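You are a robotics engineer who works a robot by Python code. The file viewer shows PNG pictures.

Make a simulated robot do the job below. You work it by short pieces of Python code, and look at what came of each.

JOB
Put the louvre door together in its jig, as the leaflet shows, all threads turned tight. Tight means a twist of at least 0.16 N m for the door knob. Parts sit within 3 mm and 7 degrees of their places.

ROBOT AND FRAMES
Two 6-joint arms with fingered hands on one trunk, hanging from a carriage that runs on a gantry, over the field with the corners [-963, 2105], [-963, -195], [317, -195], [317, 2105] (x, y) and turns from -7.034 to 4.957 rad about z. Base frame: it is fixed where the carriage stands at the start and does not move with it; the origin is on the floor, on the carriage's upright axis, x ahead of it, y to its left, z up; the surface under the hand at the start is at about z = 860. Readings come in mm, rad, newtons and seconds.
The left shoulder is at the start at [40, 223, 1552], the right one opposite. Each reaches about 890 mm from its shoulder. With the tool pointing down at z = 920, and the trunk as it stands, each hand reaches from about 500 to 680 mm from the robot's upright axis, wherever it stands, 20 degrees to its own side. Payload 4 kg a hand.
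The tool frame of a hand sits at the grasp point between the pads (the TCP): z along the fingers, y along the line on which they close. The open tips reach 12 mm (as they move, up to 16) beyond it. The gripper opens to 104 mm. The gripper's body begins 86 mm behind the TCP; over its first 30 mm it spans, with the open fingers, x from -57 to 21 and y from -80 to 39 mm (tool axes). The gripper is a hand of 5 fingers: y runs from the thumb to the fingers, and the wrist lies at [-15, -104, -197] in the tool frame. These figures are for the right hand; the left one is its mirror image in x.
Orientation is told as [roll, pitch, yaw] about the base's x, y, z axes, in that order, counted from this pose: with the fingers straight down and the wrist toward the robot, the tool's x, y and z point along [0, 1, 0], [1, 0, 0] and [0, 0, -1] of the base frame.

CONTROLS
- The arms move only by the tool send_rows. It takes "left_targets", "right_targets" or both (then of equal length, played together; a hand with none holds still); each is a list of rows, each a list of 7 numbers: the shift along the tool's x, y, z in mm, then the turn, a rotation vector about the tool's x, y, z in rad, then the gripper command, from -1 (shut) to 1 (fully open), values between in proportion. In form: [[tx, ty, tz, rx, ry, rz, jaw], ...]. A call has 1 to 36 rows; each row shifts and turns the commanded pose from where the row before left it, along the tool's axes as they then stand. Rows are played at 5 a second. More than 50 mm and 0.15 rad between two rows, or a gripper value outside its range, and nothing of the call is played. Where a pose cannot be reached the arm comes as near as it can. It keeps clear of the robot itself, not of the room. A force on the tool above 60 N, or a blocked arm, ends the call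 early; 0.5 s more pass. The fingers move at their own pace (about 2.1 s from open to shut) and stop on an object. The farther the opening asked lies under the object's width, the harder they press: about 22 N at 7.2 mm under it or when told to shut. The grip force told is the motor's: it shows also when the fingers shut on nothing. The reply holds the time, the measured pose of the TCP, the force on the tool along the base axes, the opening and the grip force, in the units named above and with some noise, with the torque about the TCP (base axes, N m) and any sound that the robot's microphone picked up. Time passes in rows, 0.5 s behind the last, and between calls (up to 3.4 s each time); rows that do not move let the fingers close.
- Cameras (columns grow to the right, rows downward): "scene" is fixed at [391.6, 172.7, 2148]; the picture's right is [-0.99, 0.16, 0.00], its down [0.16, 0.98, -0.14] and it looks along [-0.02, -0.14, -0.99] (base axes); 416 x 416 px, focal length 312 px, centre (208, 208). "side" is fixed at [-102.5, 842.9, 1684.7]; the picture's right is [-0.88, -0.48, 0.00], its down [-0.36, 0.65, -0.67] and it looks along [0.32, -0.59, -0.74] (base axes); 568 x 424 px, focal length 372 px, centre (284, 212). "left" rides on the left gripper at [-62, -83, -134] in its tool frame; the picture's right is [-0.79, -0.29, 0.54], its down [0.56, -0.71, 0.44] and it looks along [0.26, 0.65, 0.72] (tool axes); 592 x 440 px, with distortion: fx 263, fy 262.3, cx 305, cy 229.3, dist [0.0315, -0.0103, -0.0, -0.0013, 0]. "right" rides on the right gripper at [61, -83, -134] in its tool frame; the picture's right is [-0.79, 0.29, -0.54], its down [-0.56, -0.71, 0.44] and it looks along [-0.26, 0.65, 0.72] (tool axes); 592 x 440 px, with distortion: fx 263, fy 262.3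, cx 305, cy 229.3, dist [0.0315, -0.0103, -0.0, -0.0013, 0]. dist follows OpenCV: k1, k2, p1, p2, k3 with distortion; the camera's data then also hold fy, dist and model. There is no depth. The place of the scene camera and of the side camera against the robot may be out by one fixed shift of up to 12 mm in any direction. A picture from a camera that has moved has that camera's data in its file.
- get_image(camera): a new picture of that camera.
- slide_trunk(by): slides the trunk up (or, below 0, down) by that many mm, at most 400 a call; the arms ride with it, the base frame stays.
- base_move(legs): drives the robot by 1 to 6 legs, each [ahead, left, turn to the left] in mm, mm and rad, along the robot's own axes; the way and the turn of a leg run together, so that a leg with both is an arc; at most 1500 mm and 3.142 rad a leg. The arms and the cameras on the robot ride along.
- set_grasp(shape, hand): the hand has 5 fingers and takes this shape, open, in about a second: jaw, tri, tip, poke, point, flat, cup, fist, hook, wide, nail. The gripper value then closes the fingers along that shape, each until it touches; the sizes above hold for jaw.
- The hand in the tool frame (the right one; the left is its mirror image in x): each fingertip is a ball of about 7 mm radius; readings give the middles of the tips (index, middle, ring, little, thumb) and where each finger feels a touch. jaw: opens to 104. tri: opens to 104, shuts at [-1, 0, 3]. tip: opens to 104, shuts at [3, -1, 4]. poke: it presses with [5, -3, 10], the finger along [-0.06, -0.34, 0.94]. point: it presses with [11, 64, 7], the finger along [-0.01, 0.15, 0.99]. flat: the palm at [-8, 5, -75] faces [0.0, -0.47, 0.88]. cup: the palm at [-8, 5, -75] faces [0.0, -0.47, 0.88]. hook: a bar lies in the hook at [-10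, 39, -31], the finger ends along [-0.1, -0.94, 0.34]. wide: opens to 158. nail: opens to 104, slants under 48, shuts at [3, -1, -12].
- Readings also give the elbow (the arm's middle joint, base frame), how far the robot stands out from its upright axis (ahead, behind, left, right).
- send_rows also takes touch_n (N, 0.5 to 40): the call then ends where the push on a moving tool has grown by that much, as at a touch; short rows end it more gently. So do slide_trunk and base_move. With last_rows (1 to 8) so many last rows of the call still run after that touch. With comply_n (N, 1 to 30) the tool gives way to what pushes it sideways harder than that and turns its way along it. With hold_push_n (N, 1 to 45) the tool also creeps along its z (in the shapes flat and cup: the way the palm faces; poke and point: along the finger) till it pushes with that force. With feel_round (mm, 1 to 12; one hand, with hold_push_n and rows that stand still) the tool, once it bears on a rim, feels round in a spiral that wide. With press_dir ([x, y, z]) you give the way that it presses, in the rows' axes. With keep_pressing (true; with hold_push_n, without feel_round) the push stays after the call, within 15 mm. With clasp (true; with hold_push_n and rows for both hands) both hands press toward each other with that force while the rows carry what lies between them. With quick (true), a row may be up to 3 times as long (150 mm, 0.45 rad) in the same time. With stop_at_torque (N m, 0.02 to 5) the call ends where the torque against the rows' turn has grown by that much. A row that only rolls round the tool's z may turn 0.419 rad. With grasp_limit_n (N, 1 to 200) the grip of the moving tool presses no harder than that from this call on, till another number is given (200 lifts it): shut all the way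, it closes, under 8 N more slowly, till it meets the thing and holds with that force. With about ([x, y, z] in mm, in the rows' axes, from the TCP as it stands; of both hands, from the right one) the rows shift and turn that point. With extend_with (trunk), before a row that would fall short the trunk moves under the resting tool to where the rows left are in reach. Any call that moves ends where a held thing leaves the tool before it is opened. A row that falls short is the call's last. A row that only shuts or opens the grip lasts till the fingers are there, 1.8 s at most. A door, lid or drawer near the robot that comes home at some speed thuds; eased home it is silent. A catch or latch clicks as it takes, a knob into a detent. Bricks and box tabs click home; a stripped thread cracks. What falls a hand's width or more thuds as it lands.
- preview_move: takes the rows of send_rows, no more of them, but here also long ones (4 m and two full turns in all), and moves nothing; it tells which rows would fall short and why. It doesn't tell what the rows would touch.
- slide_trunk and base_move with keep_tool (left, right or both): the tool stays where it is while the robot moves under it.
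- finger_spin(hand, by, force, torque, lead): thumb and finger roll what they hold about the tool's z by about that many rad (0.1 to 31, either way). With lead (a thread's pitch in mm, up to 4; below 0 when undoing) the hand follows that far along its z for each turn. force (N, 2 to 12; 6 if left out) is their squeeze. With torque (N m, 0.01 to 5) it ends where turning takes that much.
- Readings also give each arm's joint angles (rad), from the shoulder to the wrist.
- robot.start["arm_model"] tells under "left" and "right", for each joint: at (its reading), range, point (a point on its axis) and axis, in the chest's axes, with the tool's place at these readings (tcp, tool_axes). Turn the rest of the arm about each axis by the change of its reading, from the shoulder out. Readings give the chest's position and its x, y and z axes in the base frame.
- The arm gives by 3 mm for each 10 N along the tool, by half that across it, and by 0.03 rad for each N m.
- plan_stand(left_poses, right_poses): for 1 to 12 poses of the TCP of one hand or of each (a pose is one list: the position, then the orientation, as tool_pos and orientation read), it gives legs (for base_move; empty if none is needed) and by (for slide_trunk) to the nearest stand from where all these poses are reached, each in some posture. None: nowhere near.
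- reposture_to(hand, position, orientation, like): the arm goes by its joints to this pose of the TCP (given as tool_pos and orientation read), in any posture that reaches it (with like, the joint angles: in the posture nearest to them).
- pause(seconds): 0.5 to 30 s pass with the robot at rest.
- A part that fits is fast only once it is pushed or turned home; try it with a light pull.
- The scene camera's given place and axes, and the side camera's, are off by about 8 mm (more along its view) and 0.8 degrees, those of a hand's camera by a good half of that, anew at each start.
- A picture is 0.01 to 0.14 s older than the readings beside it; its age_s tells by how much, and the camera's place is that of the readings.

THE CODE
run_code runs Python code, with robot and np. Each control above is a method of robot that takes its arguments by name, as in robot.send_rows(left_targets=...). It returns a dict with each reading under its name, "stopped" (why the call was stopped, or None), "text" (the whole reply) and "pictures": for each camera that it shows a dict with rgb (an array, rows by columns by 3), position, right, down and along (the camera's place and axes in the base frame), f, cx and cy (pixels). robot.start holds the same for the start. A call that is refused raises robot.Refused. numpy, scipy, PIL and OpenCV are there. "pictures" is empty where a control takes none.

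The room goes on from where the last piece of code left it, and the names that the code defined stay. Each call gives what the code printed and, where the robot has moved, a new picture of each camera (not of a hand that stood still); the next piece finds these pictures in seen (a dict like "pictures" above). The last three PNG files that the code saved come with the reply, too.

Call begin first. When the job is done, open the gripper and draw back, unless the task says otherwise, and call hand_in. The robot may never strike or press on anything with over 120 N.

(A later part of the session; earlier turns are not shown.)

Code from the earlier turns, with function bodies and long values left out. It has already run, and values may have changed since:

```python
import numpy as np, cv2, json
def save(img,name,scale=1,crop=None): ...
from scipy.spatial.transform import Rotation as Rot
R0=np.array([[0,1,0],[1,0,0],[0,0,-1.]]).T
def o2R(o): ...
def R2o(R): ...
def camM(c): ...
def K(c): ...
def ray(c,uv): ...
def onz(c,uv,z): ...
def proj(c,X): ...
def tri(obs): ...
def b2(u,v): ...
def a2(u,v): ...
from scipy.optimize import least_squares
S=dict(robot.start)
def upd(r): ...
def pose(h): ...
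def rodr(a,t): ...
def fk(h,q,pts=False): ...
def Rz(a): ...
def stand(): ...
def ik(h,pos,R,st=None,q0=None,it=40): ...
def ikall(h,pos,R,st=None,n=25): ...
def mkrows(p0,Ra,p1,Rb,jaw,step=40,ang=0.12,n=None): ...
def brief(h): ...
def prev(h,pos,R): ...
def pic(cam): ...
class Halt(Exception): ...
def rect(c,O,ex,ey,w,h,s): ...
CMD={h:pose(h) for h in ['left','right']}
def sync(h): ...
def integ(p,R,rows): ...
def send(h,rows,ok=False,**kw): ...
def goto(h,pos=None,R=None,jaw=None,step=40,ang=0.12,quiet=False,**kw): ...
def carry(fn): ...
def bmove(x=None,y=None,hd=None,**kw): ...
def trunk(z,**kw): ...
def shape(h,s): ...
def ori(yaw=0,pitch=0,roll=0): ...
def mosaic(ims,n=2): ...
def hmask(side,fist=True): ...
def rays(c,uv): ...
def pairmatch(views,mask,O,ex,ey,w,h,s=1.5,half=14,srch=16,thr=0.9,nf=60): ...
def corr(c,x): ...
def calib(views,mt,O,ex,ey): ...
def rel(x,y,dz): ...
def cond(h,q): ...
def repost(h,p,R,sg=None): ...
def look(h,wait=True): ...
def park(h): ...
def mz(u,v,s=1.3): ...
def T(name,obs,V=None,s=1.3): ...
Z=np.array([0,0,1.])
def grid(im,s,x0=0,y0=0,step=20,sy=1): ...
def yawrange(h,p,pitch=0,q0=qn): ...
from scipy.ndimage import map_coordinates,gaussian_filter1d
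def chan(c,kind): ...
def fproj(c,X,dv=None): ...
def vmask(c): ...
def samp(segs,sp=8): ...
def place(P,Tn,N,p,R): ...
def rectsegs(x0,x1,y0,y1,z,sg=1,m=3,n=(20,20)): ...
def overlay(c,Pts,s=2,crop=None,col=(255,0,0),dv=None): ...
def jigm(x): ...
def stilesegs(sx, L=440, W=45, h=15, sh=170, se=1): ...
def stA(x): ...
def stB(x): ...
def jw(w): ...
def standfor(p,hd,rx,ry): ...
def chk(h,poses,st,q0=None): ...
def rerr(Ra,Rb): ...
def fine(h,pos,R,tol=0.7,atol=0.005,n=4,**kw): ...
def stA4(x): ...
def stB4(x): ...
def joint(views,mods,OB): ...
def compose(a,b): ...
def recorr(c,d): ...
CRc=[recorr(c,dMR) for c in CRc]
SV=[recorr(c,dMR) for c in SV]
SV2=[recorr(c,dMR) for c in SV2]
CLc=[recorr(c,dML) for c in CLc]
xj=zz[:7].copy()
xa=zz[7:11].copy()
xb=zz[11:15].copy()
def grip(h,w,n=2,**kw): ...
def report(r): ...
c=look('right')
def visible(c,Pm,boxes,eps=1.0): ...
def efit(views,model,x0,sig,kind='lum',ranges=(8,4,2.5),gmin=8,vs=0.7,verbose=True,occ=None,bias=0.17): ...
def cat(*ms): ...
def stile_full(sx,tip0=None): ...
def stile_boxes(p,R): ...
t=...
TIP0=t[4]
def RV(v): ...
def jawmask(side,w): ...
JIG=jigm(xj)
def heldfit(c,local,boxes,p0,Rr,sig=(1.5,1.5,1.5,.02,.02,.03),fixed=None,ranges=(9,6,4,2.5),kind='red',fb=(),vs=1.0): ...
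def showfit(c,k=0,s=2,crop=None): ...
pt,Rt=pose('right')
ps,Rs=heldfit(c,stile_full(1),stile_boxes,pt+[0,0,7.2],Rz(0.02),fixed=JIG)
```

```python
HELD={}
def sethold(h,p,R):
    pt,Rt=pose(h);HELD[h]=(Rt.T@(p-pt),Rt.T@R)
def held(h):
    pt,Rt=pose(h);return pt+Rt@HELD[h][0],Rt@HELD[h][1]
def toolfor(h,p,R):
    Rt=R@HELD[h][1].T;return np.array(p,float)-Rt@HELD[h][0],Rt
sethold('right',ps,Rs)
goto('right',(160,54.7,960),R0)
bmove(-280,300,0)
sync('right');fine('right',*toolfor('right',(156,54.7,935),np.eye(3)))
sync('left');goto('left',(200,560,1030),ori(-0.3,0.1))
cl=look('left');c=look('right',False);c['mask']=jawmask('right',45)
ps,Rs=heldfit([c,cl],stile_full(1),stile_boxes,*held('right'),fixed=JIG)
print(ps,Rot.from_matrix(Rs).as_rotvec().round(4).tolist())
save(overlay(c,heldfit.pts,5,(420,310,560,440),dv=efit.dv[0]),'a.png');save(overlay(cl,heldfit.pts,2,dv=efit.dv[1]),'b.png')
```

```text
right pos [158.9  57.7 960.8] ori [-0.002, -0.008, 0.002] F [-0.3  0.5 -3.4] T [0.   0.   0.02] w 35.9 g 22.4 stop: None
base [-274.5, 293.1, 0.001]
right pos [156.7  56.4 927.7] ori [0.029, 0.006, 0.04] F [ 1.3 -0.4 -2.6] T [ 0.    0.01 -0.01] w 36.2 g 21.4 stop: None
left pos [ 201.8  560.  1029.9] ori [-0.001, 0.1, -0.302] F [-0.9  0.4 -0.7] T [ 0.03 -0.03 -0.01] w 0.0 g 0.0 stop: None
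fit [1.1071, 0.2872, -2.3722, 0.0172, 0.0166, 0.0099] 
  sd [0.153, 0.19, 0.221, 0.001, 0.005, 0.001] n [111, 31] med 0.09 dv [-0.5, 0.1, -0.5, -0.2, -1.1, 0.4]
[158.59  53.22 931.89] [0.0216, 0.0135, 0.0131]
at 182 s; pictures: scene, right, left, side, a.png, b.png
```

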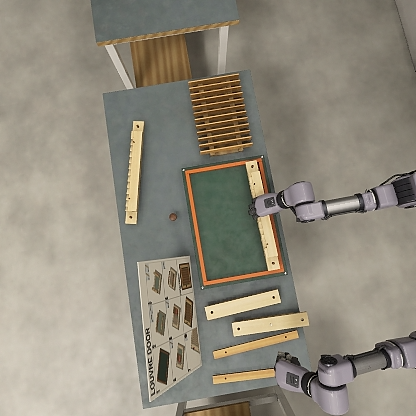

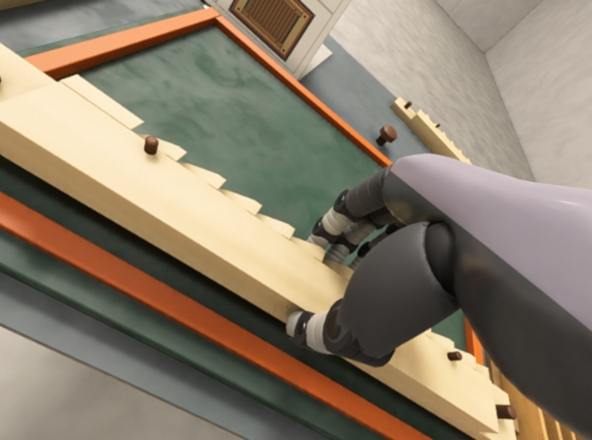

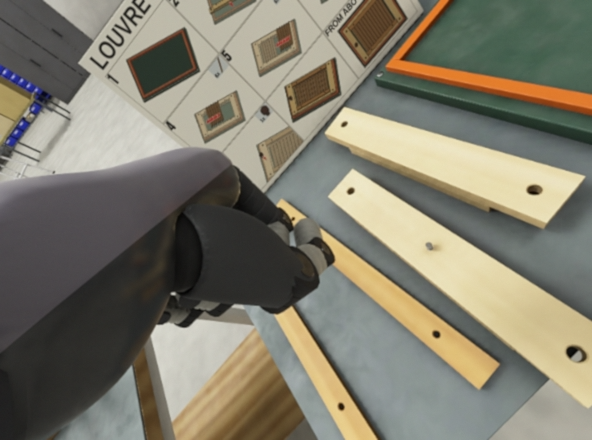

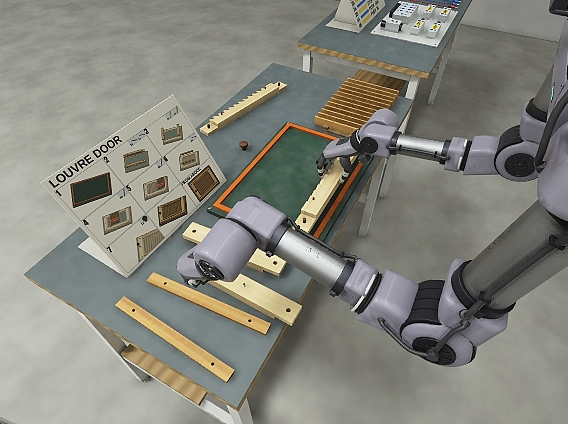

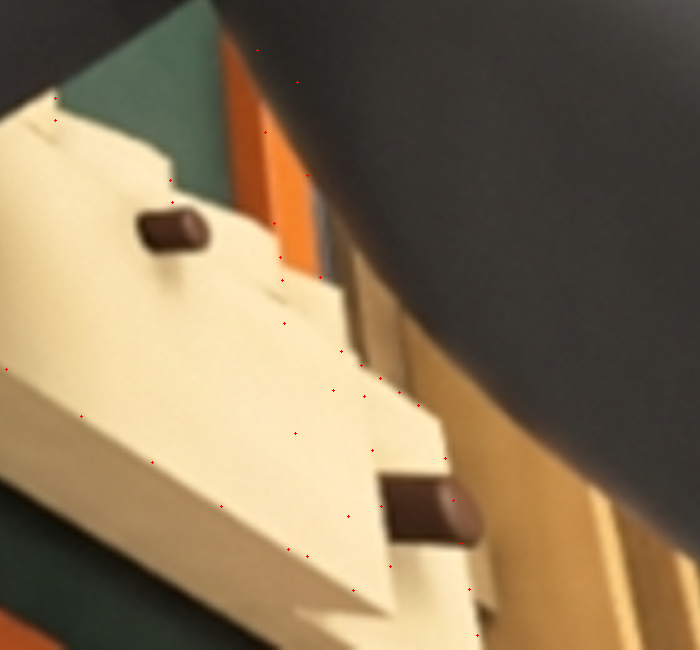

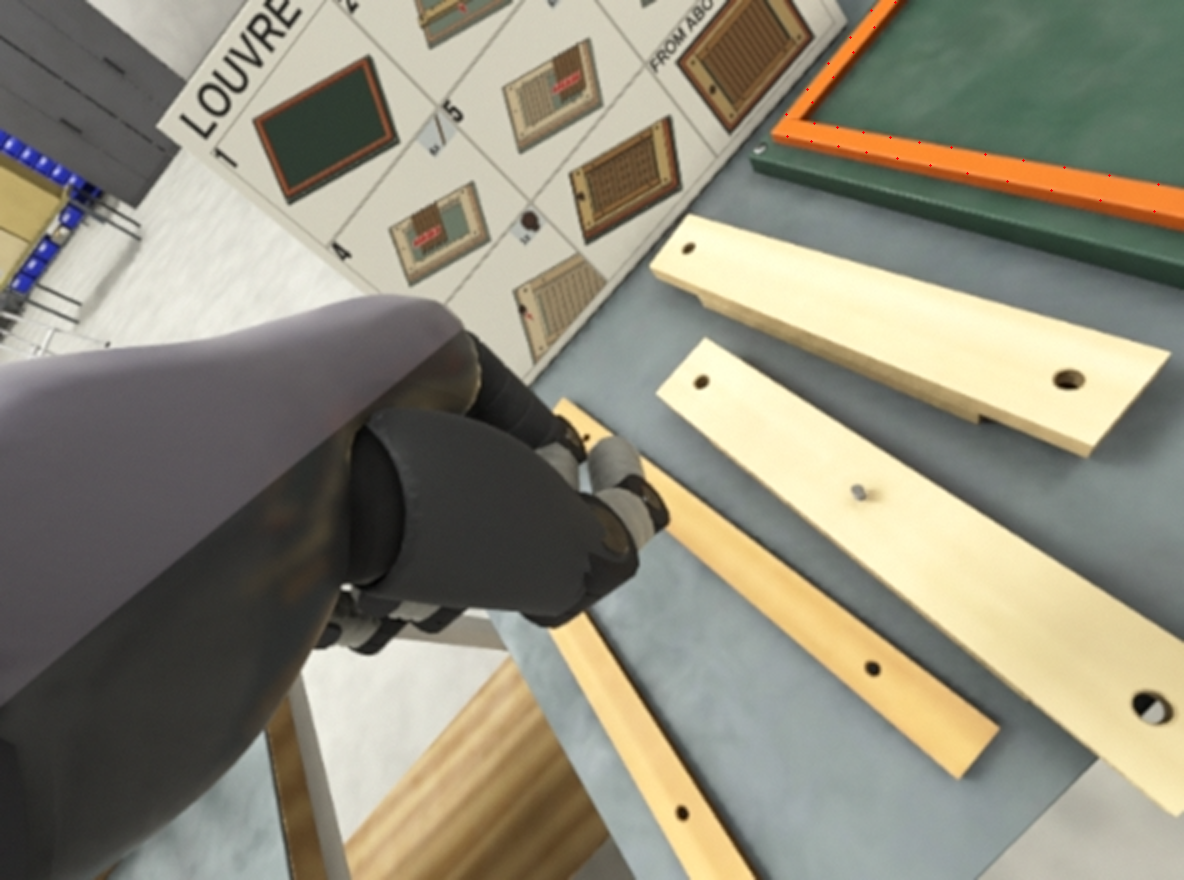

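```python
sethold('right',ps,Rs)
goto('left',(170,520,1040),ori(-1.1,0.1))
JC=np.array([xj[0],xj[1]]);JR=Rz(xj[3])
def J(x,y,z): return np.r_[JC,0]+JR@np.array([x,y,0])+[0,0,z]
fine('right',*toolfor('right',J(-118,0,921),JR))
cl=look('left');c=look('right',False);c['mask']=jawmask('right',45)
ps,Rs=heldfit([c,cl],stile_full(1),stile_boxes,*held('right'),sig=(1,1,1,.005,.01,.005),fixed=JIG,ranges=(4,2.5))
print(ps,Rot.from_matrix(Rs).as_rotvec().round(4).tolist(),J(-118,0,921))
save(np.vstack([showfit(c,0,1.7),showfit(cl,1,1.7)]),'b.png')
```

```text
left pos [ 169.7  522.4 1039.9] ori [0.0, 0.102, -1.1] F [-0.2  0.7 -0.4] T [-0.02 -0.03  0.  ] w 0.0 g 0.0 stop: None
right pos [153.8  55.6 916.2] ori [0.004, -0.006, 0.023] F [-0.1  0.3 -3.3] T [-0.03  0.    0.02] w 36.2 g 22.4 stop: None
fit [0.6358, 0.1952, -0.2817, 0.0043, 0.0037, 0.0008] 
  sd [0.101, 0.133, 0.131, 0.001, 0.003, 0.001] n [108, 130] med 0.11 dv [0.2, 1.0, 0.1, -0.4, -1.1, -1.7]
[154.34  54.63 921.33] [0.0014, 0.0034, -0.0031] [153.73  54.63 921.  ]
at 185 s; pictures: scene, right, left, side, b.png
```

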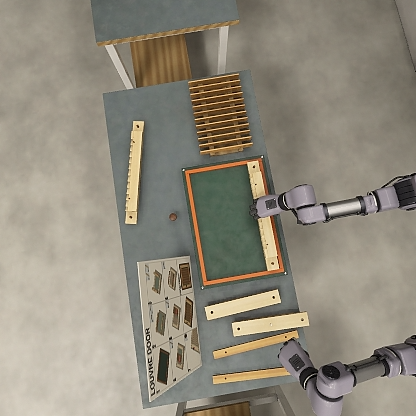

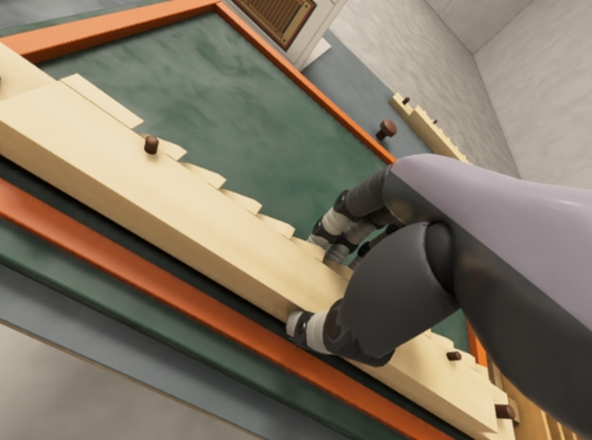

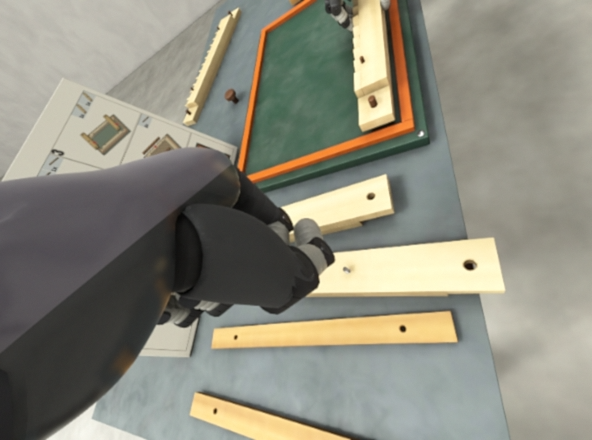

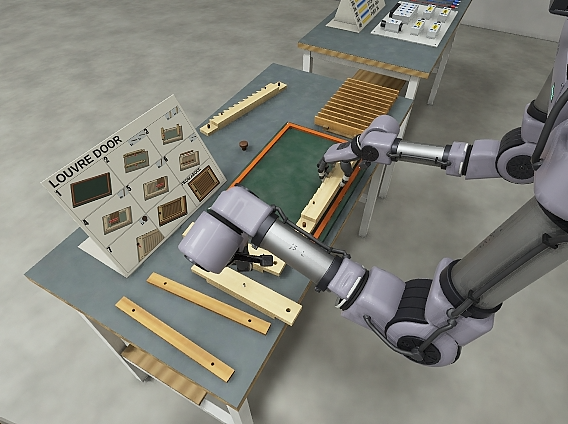

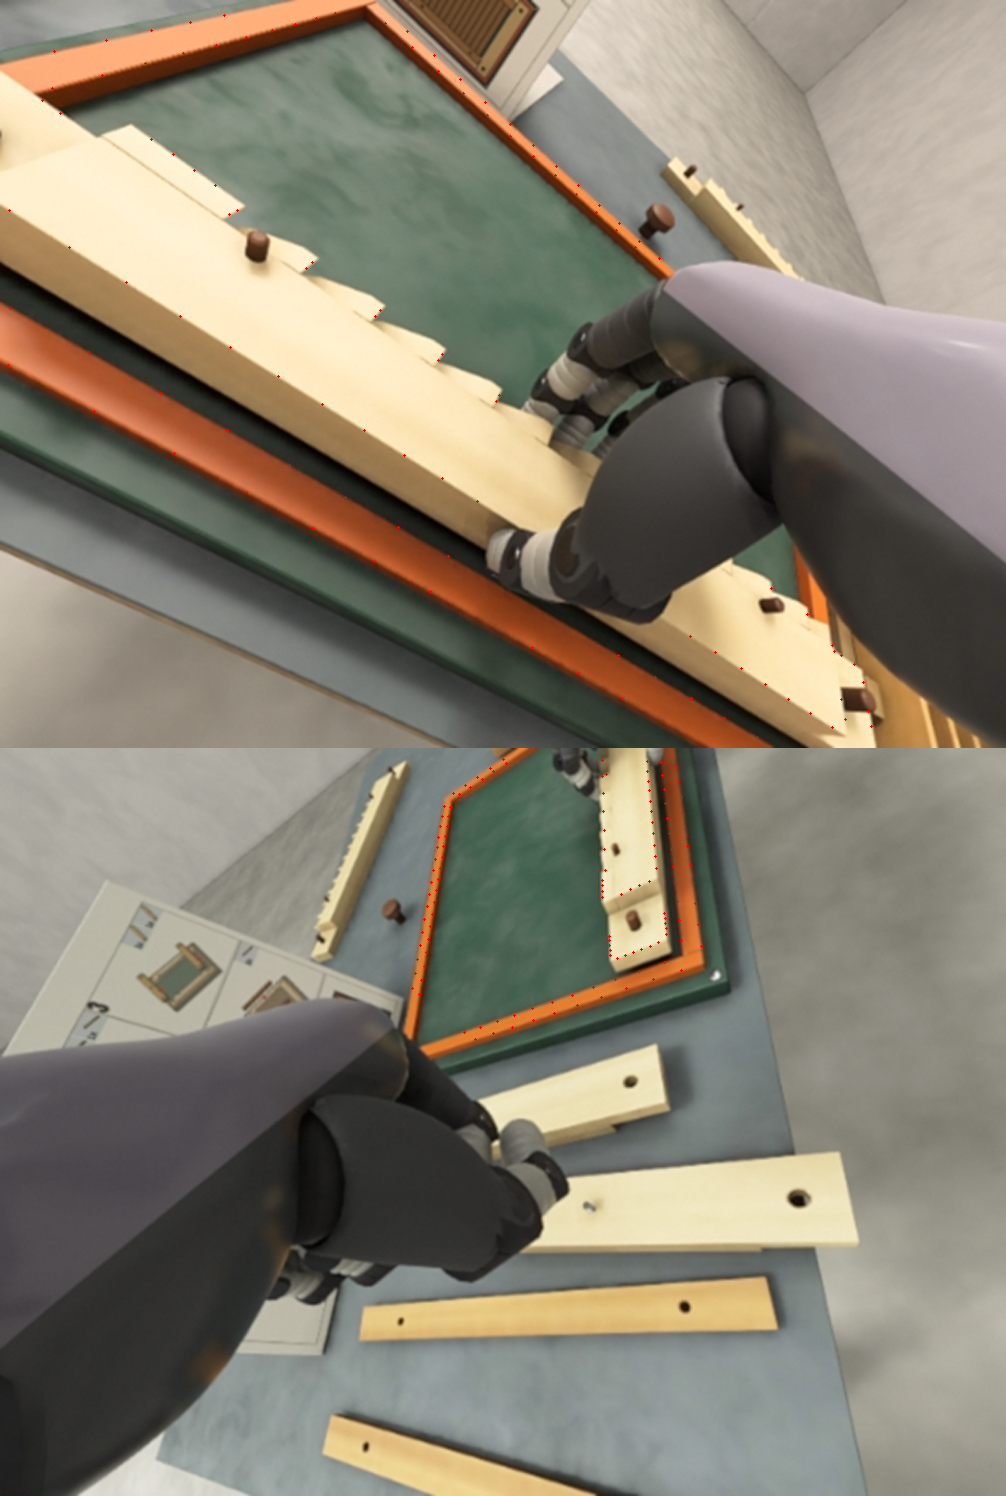

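```python
def move(h,d,step=2,**kw):
    return goto(h,CMD[h][0]+np.array(d,float),step=step,**kw)
def mf(h,t=0.8):
    r=upd(robot.pause(seconds=t));return np.array(r[h+'_mean force'])
sethold('right',ps,Rs)
for i in range(7):
    r=move('right',(0,0,-3),1.5,touch_n=2.5)
    if r['stopped'] or S['right_wrist_force'][2]>-1: break
print(mf('right'),held('right')[0])
```

```text
right pos [153.5  55.5 912.6] ori [0.003, -0.006, 0.021] F [ 0.8  0.3 -3.9] T [-0.02 -0.01 -0.02] w 36.2 g 21.9 stop: None
right pos [154.3  57.  912.1] ori [0.003, -0.006, 0.021] F [ 0.1 -0.7 -3.6] T [ 0.02 -0.03 -0.02] w 36.2 g 22.2 stop: None
right pos [152.3  56.4 907.4] ori [0.003, -0.007, 0.023] F [ 0.   0.1 -3.8] T [-0.01 -0.03  0.02] w 36.2 g 21.7 stop: None
right pos [152.6  55.  904. ] ori [0.004, -0.006, 0.022] F [ 1.1  0.7 -2.5] T [ 0.   -0.02  0.02] w 36.2 g 21.5 stop: None
right pos [153.5  55.4 901.7] ori [0.004, -0.007, 0.022] F [ 0.5  0.5 -3.6] T [-0.02  0.    0.03] w 36.2 g 22.1 stop: None
  >> stopped in row 2 (right hand): the force on the tool changed by as much as was asked; the commanded pose now lies on the row's line, as far along as the tool got
right pos [153.7  55.7 901.2] ori [0.004, -0.007, 0.022] F [-0.5  0.1 -2.4] T [ 0.   -0.01  0.02] w 36.2 g 22.2 stop: stopped in row 2 (right hand): the force on the tool changed by as much as was asked; the commanded pose now lies on the row's line, as far along as the tool got
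[-0.26  0.21 -2.71] [154.73  54.93 905.83]
at 192 s; pictures: scene, right, side
```

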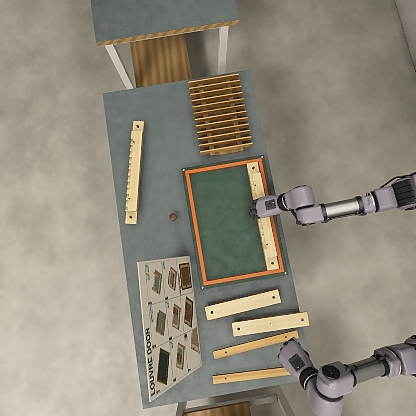

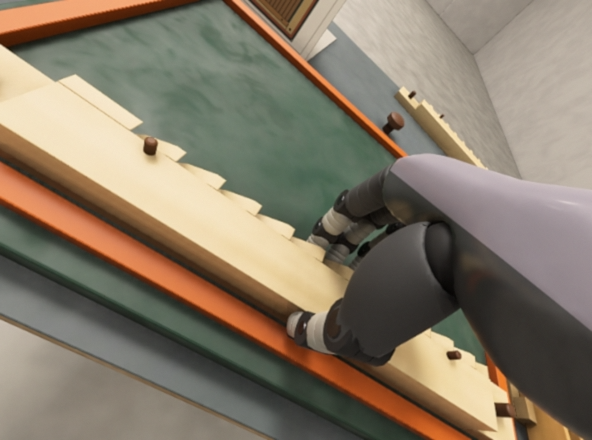

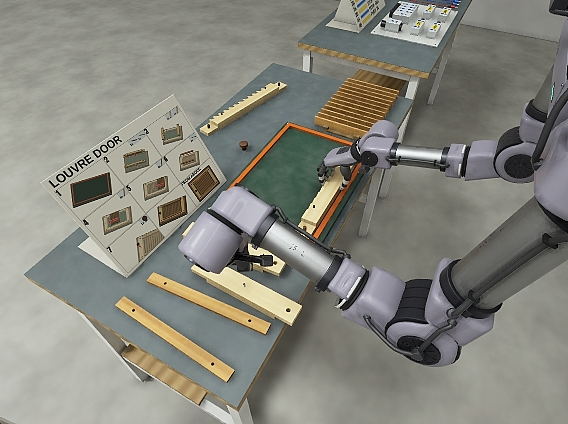

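```python
def circ(cx,cy,z,r,n=12,sg=1):
    a=np.arange(n)*2*np.pi/n;N=np.c_[np.cos(a),np.sin(a),0*a]
    return N*r+[cx,cy,z],np.c_[-np.sin(a),np.cos(a),0*a],N*sg
def board(L,W,hs,hr,hy=0):
    return cat(samp(rectsegs(-L/2,L/2,-W/2,W/2,0,1,3,(24,5))),circ(-hs/2,hy,0,hr),circ(hs/2,hy,0,hr))
def bm(x): return place(*board(*x[4:]),x[:3],Rz(x[3]))
c=CRc[8]
for n,uv,z in [('r1',(228,138),888),('r1',(298,371),888),('r2',(164,245),888)]: print(n,onz(c,uv,z))
RVw=CRc+CLc+[cl]
h1=onz(c,(228,138),888);h2=onz(c,(298,371),888);d=h1-h2
xr1=efit(RVw,bm,np.r_[(h1+h2)/2,np.arctan2(d[1],d[0]),290,50,245,5],[5,5,3,.03,5,3,5,2],ranges=(6,4,2.5))
h1=onz(CLc[2],(304,225),888)
h1=onz(CLc[5],(244,147),888);h2=onz(CLc[5],(219,392),888);d=h1-h2
xr2=efit(RVw,bm,np.r_[(h1+h2)/2,np.arctan2(d[1],d[0]),290,50,245,5],[5,5,3,.03,5,3,5,2],ranges=(6,4,2.5))
xs=[]
for a,b in [((235,337),(402,328)),]:
    h1=onz(cl,a,866);h2=onz(cl,b,866);d=h1-h2
    xs.append(efit(RVw,bm,np.r_[(h1+h2)/2,np.arctan2(d[1],d[0]),338,28,242,3.5,0],[5,5,4,.03,5,4,5,2,3],ranges=(6,4,2.5)))
h1=onz(CLc[5],(124,78),866);h2=onz(CLc[1],(197,367),866);d=h1-h2
xs.append(efit(RVw,bm,np.r_[(h1+h2)/2,np.arctan2(d[1],d[0]),338,28,242,3.5,0],[5,5,4,.03,5,4,5,2,3],ranges=(6,4,2.5)))
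allp=np.concatenate([bm(x)[0] for x in [xr1,xr2]+xs])
save(mosaic([overlay(v,allp,1.5) for v in (CRc[8],CLc[1],CLc[5],cl)]),'a.png')
```

```text
r1 [418.59 394.99 888.  ]
r1 [173.15 378.52 888.  ]
r2 [328.61 471.07 888.  ]
fit [294.8218, 386.1232, 888.1481, 0.0641, 291.7995, 49.7031, 246.2405, 5.3075] 
  sd [0.18, 0.173, 0.452, 0.0, 0.513, 0.133, 0.425, 0.059] n [52, 53, 48, 50, 54, 6, 52, 82, 74, 78, 58, 75, 76, 82, 71, 21, 56, 33] med 0.10 dv [-0.6, 1.0, -0.6, -0.2, 0.5, 0.9, -0.0, -1.7, 0.6]
fit [203.7758, 474.2373, 888.0594, -0.0275, 292.0997, 49.7256, 246.9364, 5.2528] 
  sd [0.261, 0.242, 0.477, 0.0, 0.588, 0.152, 0.524, 0.065] n [23, 7, 0, 4, 33, 0, 33, 51, 49, 40, 43, 31, 38, 22, 47, 29, 32, 43] med 0.08 dv [-0.7, 0.6, 0.0, 0.2, 0.6, 0.3, 0.0, 0.0, -0.0]
fit [270.956, 544.0588, 868.2554, 0.0698, 336.0528, 27.9322, 239.838, 3.3087, -0.0033] 
  sd [0.212, 0.36, 0.554, 0.0, 0.65, 0.131, 0.484, 0.068, 0.064] n [18, 6, 0, 0, 23, 0, 12, 43, 56, 21, 39, 29, 48, 31, 37, 16, 7, 66] med 0.08 dv [-0.8, 0.6, -0.1, 0.2, 0.7, 0.6, -0.0, -0.0, 0.0]
fit [288.1968, 651.448, 868.8947, -0.0513, 335.8396, 28.1365, 239.3834, 3.1256, -0.1621] 
  sd [0.343, 0.639, 0.696, 0.001, 1.152, 0.231, 0.943, 0.118, 0.114] n [0, 0, 0, 0, 0, 0, 0, 0, 0, 17, 28, 34, 37, 27, 36, 15, 0, 40] med 0.05 dv [0.0, 0.0, 0.0, -0.0, 0.0, -0.0, 0.0, -0.0, 0.0]
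at 192 s; pictures: a.png
```

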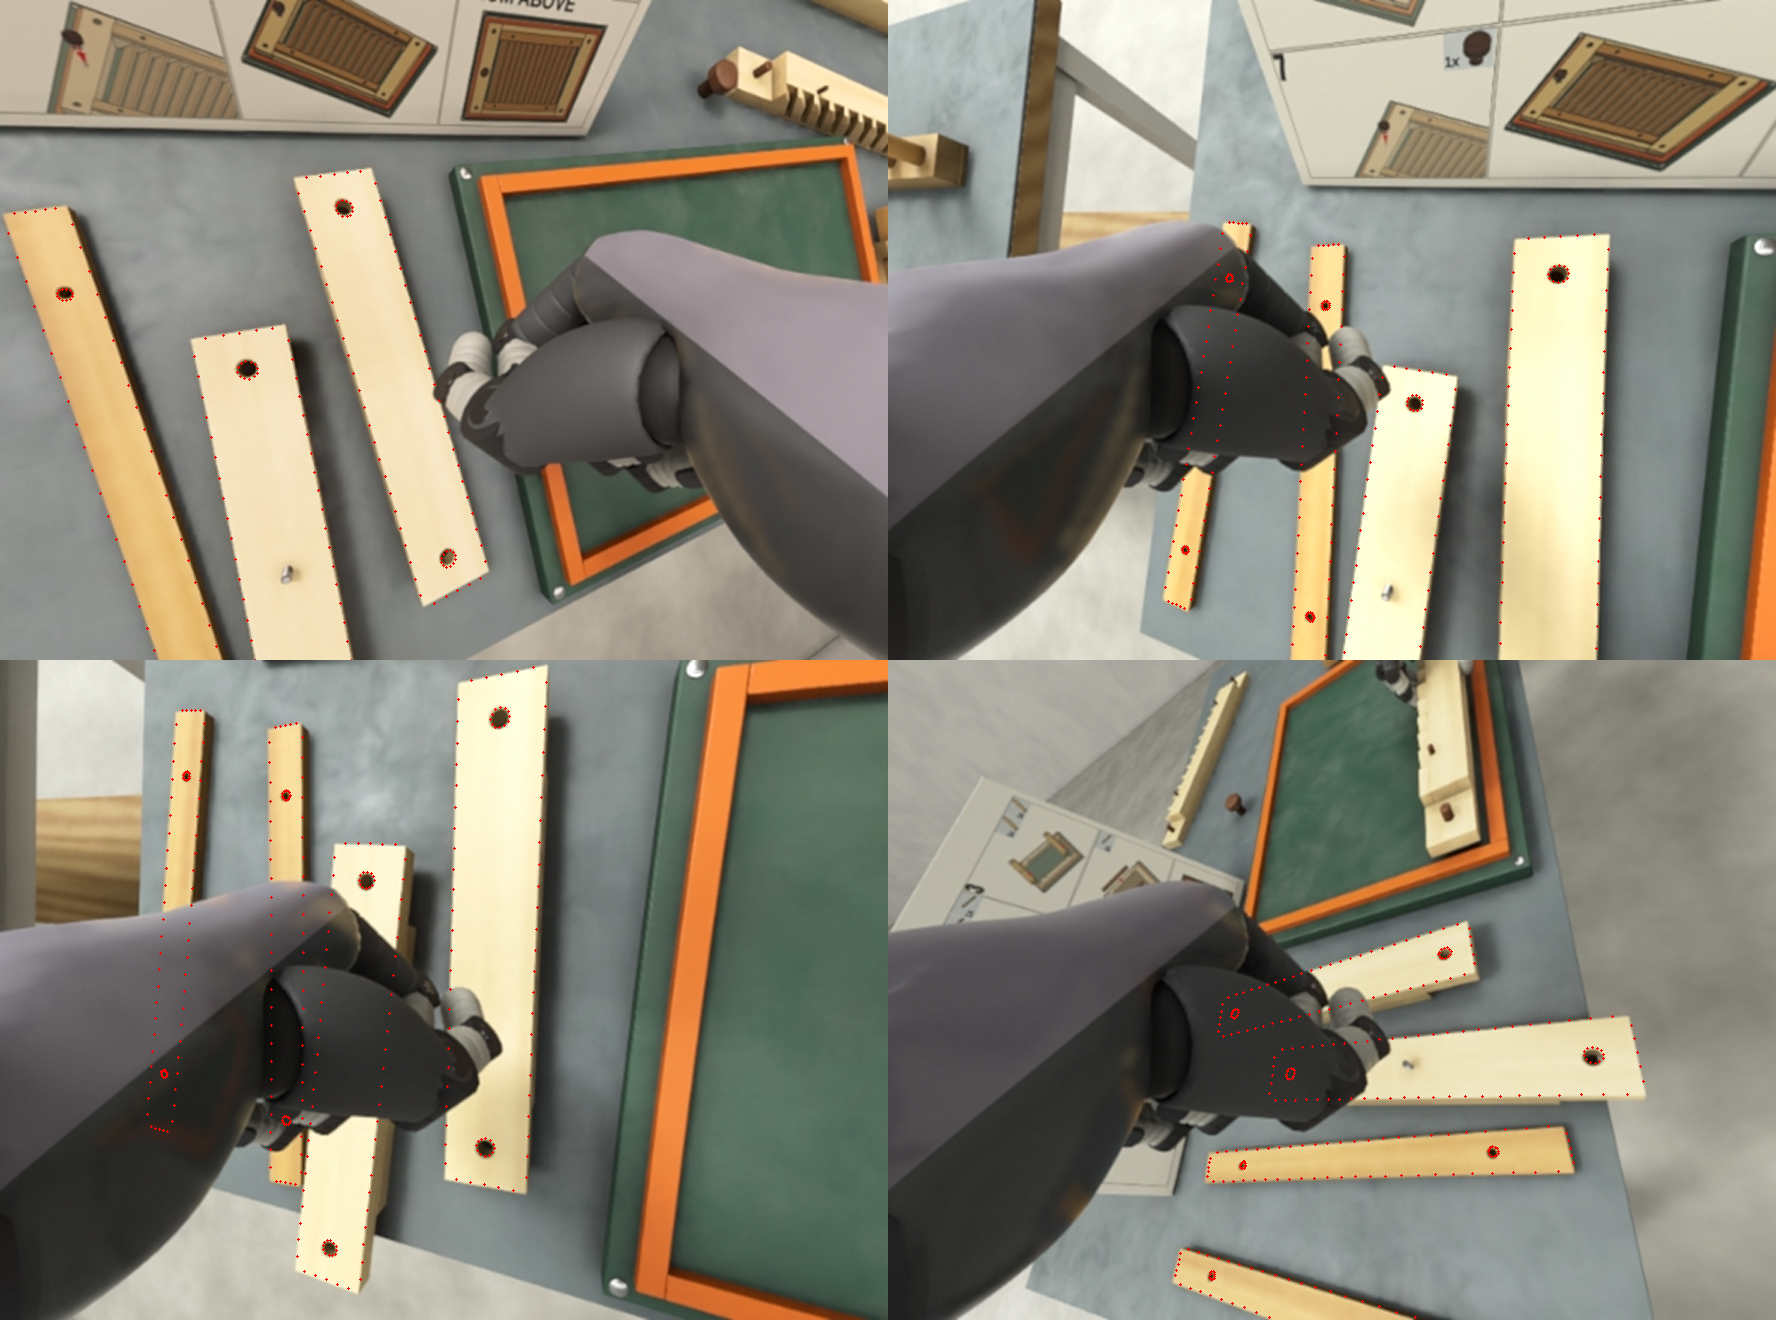

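```python
r=move('right',(-10,0,0),1.0,touch_n=4)
print(mf('right'),held('right')[0])
r=move('right',(0,0,-1.5),1.0,touch_n=4)
c=look('right');c['mask']=jawmask('right',45);cl=look('left',False)
ps,Rs=heldfit([c,cl],stile_full(1),stile_boxes,*held('right'),sig=(1,1,1,.005,.01,.005),fixed=JIG,ranges=(4,2.5))
print(JR.T@(ps-J(0,0,0)),Rot.from_matrix(Rs@JR.T).as_rotvec().round(4).tolist(),S['right_mean force'])
```

```text
>> stopped in row 10 (right hand): the force on the tool changed by as much as was asked; the commanded pose now lies on the row's line, as far along as the tool got
right pos [146.7  56.  900.5] ori [0.003, -0.008, 0.024] F [ 2.7  0.  -2.2] T [-0.02 -0.02  0.02] w 36.1 g 21.5 stop: stopped in row 10 (right hand): the force on the tool changed by as much as was asked; the commanded pose now lies on the row's line, as far along as the tool got
[ 2.02 -0.17 -2.87] [147.63  55.45 905.04]
right pos [146.8  55.8 900.2] ori [0.001, -0.008, 0.024] F [ 1.2  0.  -0.5] T [-0.02  0.01  0.05] w 36.0 g 21.8 stop: None
fit [0.2988, -0.3386, 0.9422, 0.0011, -0.0079, 0.0025] 
  sd [0.114, 0.162, 0.135, 0.001, 0.003, 0.001] n [92, 126] med 0.12 dv [0.0, 1.1, -0.1, -0.4, -1.0, -1.7]
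[-123.7     0.28  905.78] [-0.0005, -0.0066, -0.0005] [0.82, -0.01, 0.06]
at 197 s; pictures: scene, right, side
```

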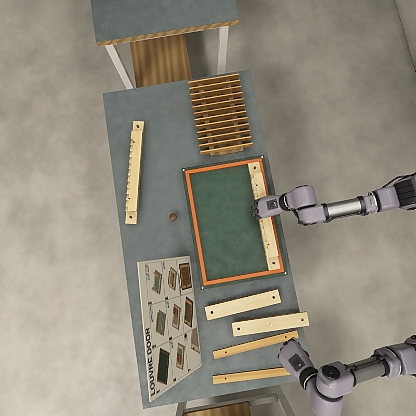

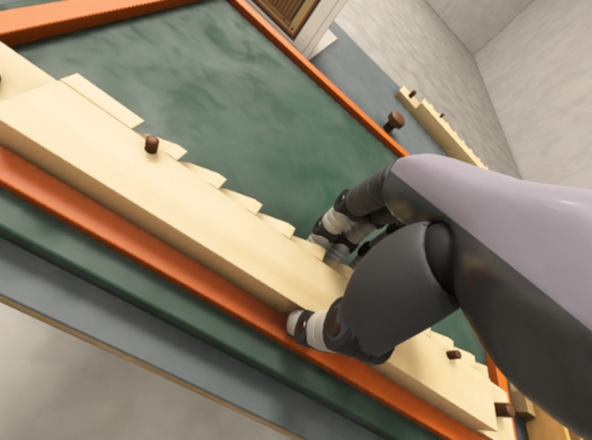

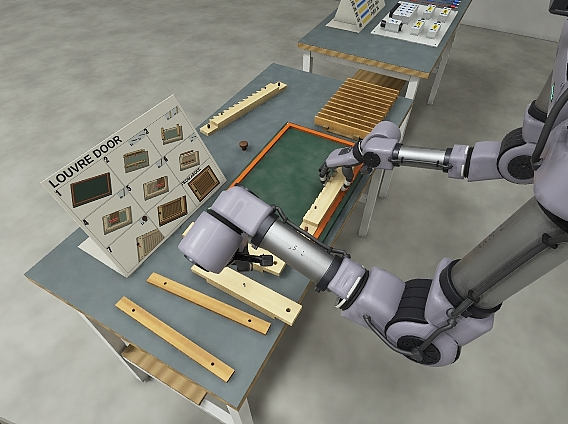

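```python
grip('right',64,2)
move('right',(0,0,40),10)
c=look('right');c['mask']=jawmask('right',64)
SA=heldfit(c,stile_full(1),stile_boxes,J(-123.6,0,905.7),JR,sig=(1,1,.3,.001,.001,.005),fixed=JIG,ranges=(4,2.5))
print(JR.T@(SA[0]-J(0,0,0)),Rot.from_matrix(SA[1]@JR.T).as_rotvec().round(4).tolist())
park('left')
trunk(1612)
goto('right',rel(380,-320,-612),R0)
b=standfor(xb,0.66,370,-320);print(b)
RB=ori(xb[3]+np.pi)
chk('right',[((xb[0],xb[1],1000),ori(y)) for y in np.linspace(0.66,xb[3]+np.pi,5)],(*b,1612))
bmove(-100,50);bmove(hd=0.66);bmove(*b)
goto('right',(xb[0],xb[1],1000),ori(1.8),jaw=jw(64))
goto('right',(xb[0],xb[1],1000),RB)
c=look('right');c['mask']=jawmask('right',64)
pb,Rb=heldfit(c,stile_full(-1),stile_boxes,xb[:3],Rz(xb[3]+np.pi),sig=(3,3,.3,.001,.001,.02),ranges=(5,2.5));print(pb,Rot.from_matrix(Rb).as_rotvec(),xb)
save(showfit(c),'a.png')
```

```text
right pos [146.1  56.7 900.4] ori [0.004, -0.006, 0.022] F [ 0.6 -0.5 -0.5] T [-0.01  0.02  0.  ] w 64.4 g 0.1 stop: None
  tips [[9.2, 39.0, 3.9], [-10.4, 39.5, 4.2], [-28.7, 38.7, 0.9], [-51.5, 39.6, -11.8], [-0.2, -39.9, 3.8]] []
right pos [144.9  56.4 940.3] ori [0.004, -0.008, 0.022] F [ 0.2  0.5 -0.4] T [-0.04  0.01  0.03] w 64.4 g 0.0 stop: None
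fit [-0.0019, 0.4547, 0.398, -0.0007, -0.0003, -0.0003] 
  sd [0.129, 0.137, 0.168, 0.001, 0.001, 0.001] n [127] med 0.15 dv [-0.3, 0.5, 0.6]
[-123.6     0.45  906.1 ] [-0.0007, -0.0003, -0.0003]
left pos [  81.7  614.4 1117.4] ori [0.0, -0.097, -0.02] F [-0.6 -0.5  0.5] T [ 0.03  0.02 -0.04] w 0.0 g 0.0 stop: None
chest [-275.1, 293.5, 1610.6]
right pos [102.4 -26.5 999.3] ori [0.006, -0.001, 0.0] F [ 1.1  0.  -0.6] T [0.01 0.   0.03] w 64.4 g 0.0 stop: None
(np.float64(151.57077932171762), np.float64(-191.55528604997892), 0.66)
   [-0.31  0.15  0.    1.71  0.13 -0.75  0.03] err 0.000 marg 0.55 cond -0.40
   [-0.25  0.33  0.    1.7   0.72 -0.9  -0.69] err 0.000 marg 0.73 cond -0.37
   [-0.1   0.4   0.    1.56  1.02 -1.23 -1.28] err 0.000 marg 0.78 cond -0.40
   [ 0.1   0.34  0.    1.36  0.98 -1.61 -1.79] err 0.000 marg 0.39 cond -0.35
   [ 0.27  0.23  0.    1.15  0.68 -1.89 -2.32] err 0.000 marg 0.12 cond -0.29
base [-98.0, 52.4, 0.005]
base [-98.5, 52.1, 0.652]
base [152.1, -191.4, 0.656]
right pos [ 637.3 -221.1 1000.3] ori [-0.002, -0.008, 1.802] F [ 0.5  0.4 -0.6] T [0.01 0.04 0.  ] w 64.4 g 0.1 stop: None
right pos [ 636.8 -222.  1001.8] ori [-0.002, -0.013, 2.933] F [-0.4 -0.6 -0.1] T [0.01 0.01 0.02] w 64.4 g 0.1 stop: None
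fit [0.3185, 1.887, -0.2582, 0.0006, 0.0, 0.0007] 
  sd [0.101, 0.089, 0.163, 0.001, 0.001, 0.001] n [59] med 0.08 dv [-0.0, -0.0, 0.0]
[ 640.38 -215.61  888.1 ] [ 0.   -0.    2.93] [ 640.07 -217.5   888.36   -0.21]
at 217 s; pictures: scene, right, left, side, a.png
```

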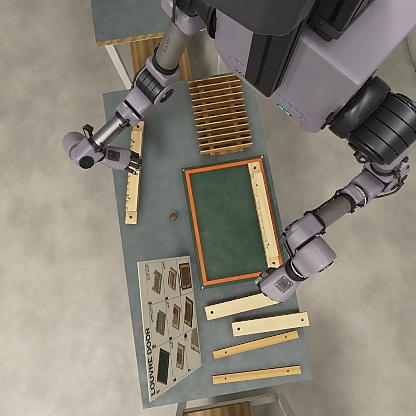

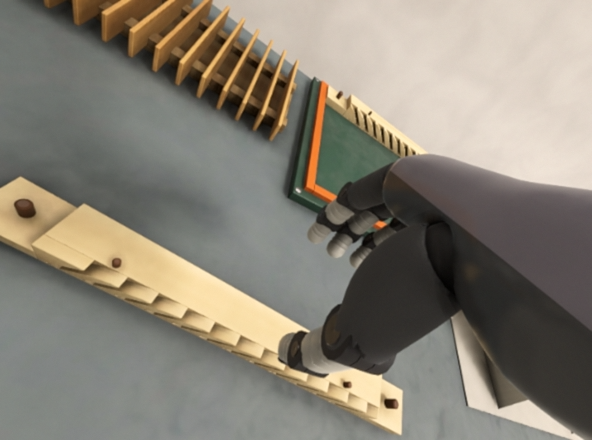

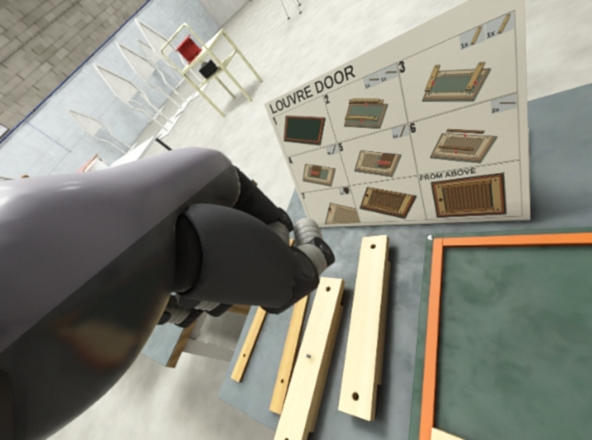

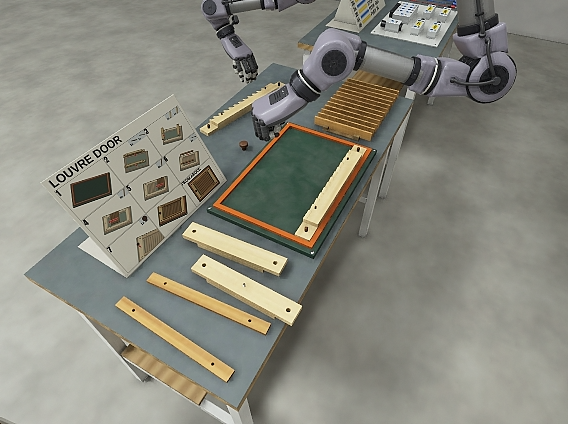

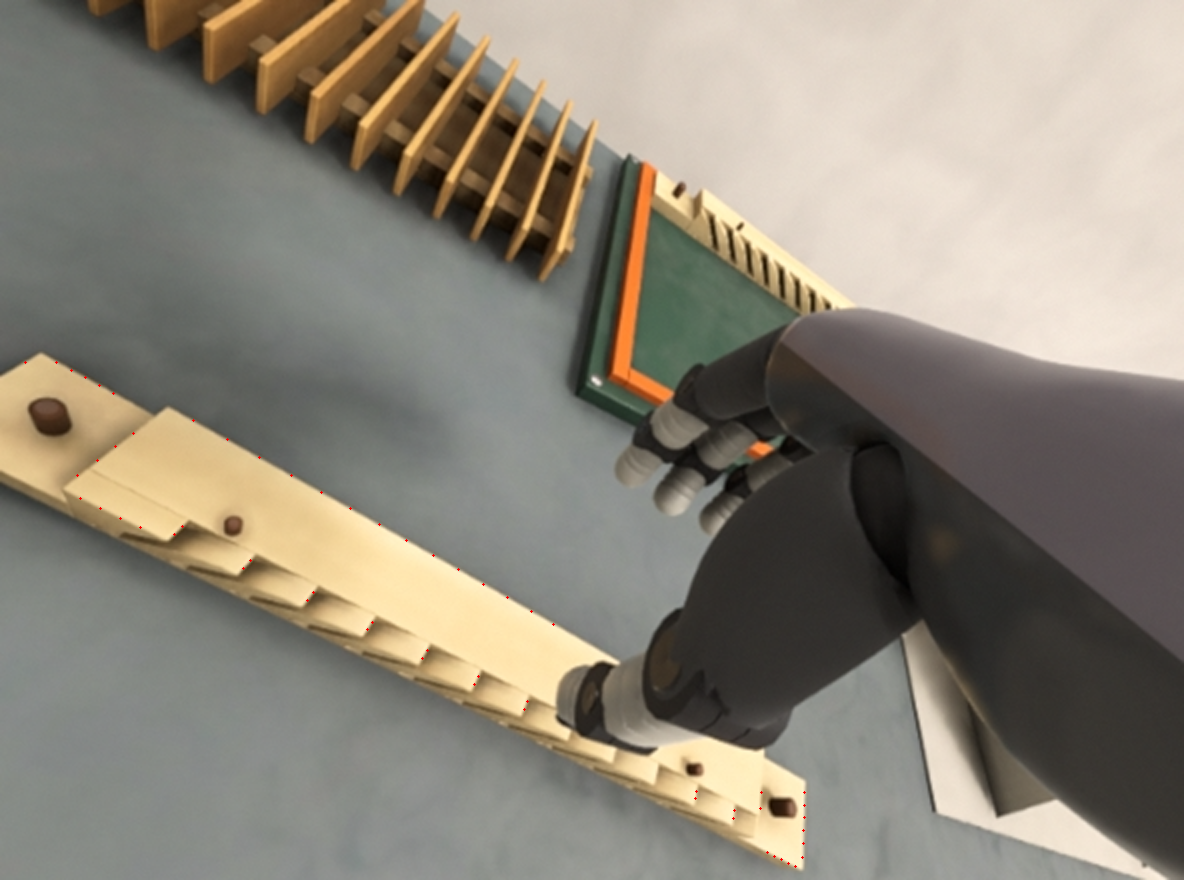

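```python
pg=np.array([640.2,-216.5,0])+Rb@[0,-2,0];pg[2]=881
trunk(1525)
sync('right');fine('right',pg+[0,0,28],RB)
goto('right',pg,RB,step=8,touch_n=4);fine('right',pg,RB)
cB=look('right')
grip('right',50,1);grip('right',25,3)
move('right',(0,0,30),6)
c=look('right');c['mask']=jawmask('right',45);print(S['right_mean force'])
pt,Rt=pose('right')
ps,Rs=heldfit(c,stile_full(-1),stile_boxes,pt+Rt@[2,0,-6],Rt@R0.T@Rz(-0.015),ranges=(7,4,2.5));print(ps,Rot.from_matrix(Rs@R0@Rt.T).as_rotvec().round(4).tolist())
sethold('right',ps,Rs)
save(overlay(c,heldfit.pts,2.5),'a.png')
O=pb+Rb@[-22.5,175,8]
save(grid(rect(cB,O,-Rb[:,1],-Z,170,45,9),9,-175,8,sy=-1,step=10),'b.png')
```

```text
chest [150.5, -190.4, 1525.2]
right pos [ 640.9 -215.9  908.6] ori [0.004, 0.0, 2.931] F [-0.6  0.7  0.1] T [-0.03  0.03  0.  ] w 64.4 g 0.1 stop: None
right pos [ 638.2 -216.6  880.7] ori [0.004, -0.001, 2.931] F [ 0.1 -0.9 -0.6] T [ 0.    0.03 -0.01] w 64.4 g 0.1 stop: None
right pos [ 640.9 -213.9  880.6] ori [0.0, 0.001, 2.936] F [ 0.5 -0.3  0.3] T [-0.01 -0.01  0.03] w 64.4 g 0.0 stop: None
right pos [ 640.8 -213.8  880.6] ori [0.0, 0.001, 2.936] F [ 0.2  0.2 -0.5] T [ 0.02  0.   -0.02] w 49.0 g 0.1 stop: None
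  tips [[8.3, 32.1, 4.0], [-9.7, 31.9, 4.4], [-29.2, 33.1, 0.5], [-50.2, 32.8, -12.2], [0.0, -32.8, 2.7]] []
right pos [ 640.6 -213.8  880.5] ori [0.0, 0.0, 2.932] F [-0.7  0.5  1.1] T [-0.01 -0.03  0.06] w 36.7 g 22.1 stop: None
  tips [[7.9, 26.0, 3.4], [-10.0, 26.9, 3.9], [-28.4, 27.5, -0.2], [-48.3, 25.2, -12.0], [0.3, -28.1, 3.1]] [('right_touch', [[7.6, 21.7, 4.4], [-10.2, 22.1, 4.0], [-28.2, 22.5, -0.3], [-47.9, 21.0, -9.2], [-0.1, -23.6, 3.5]])]
right pos [ 640.9 -216.   910. ] ori [0.0, 0.0, 2.928] F [ 1.  -0.5 -3. ] T [ 0.   -0.01 -0.02] w 36.8 g 22.2 stop: None
[0.01, 0.06, -3.14]
fit [0.8769, -1.1854, 3.0633, 0.0039, 0.0015, -0.0112] 
  sd [0.167, 0.078, 0.124, 0.001, 0.004, 0.001] n [38] med 0.08 dv [-0.0, 0.0, -0.0]
[ 641.35 -218.94  919.06] [0.0039, 0.0015, -0.0262]
at 231 s; pictures: scene, right, left, side, a.png, b.png
```

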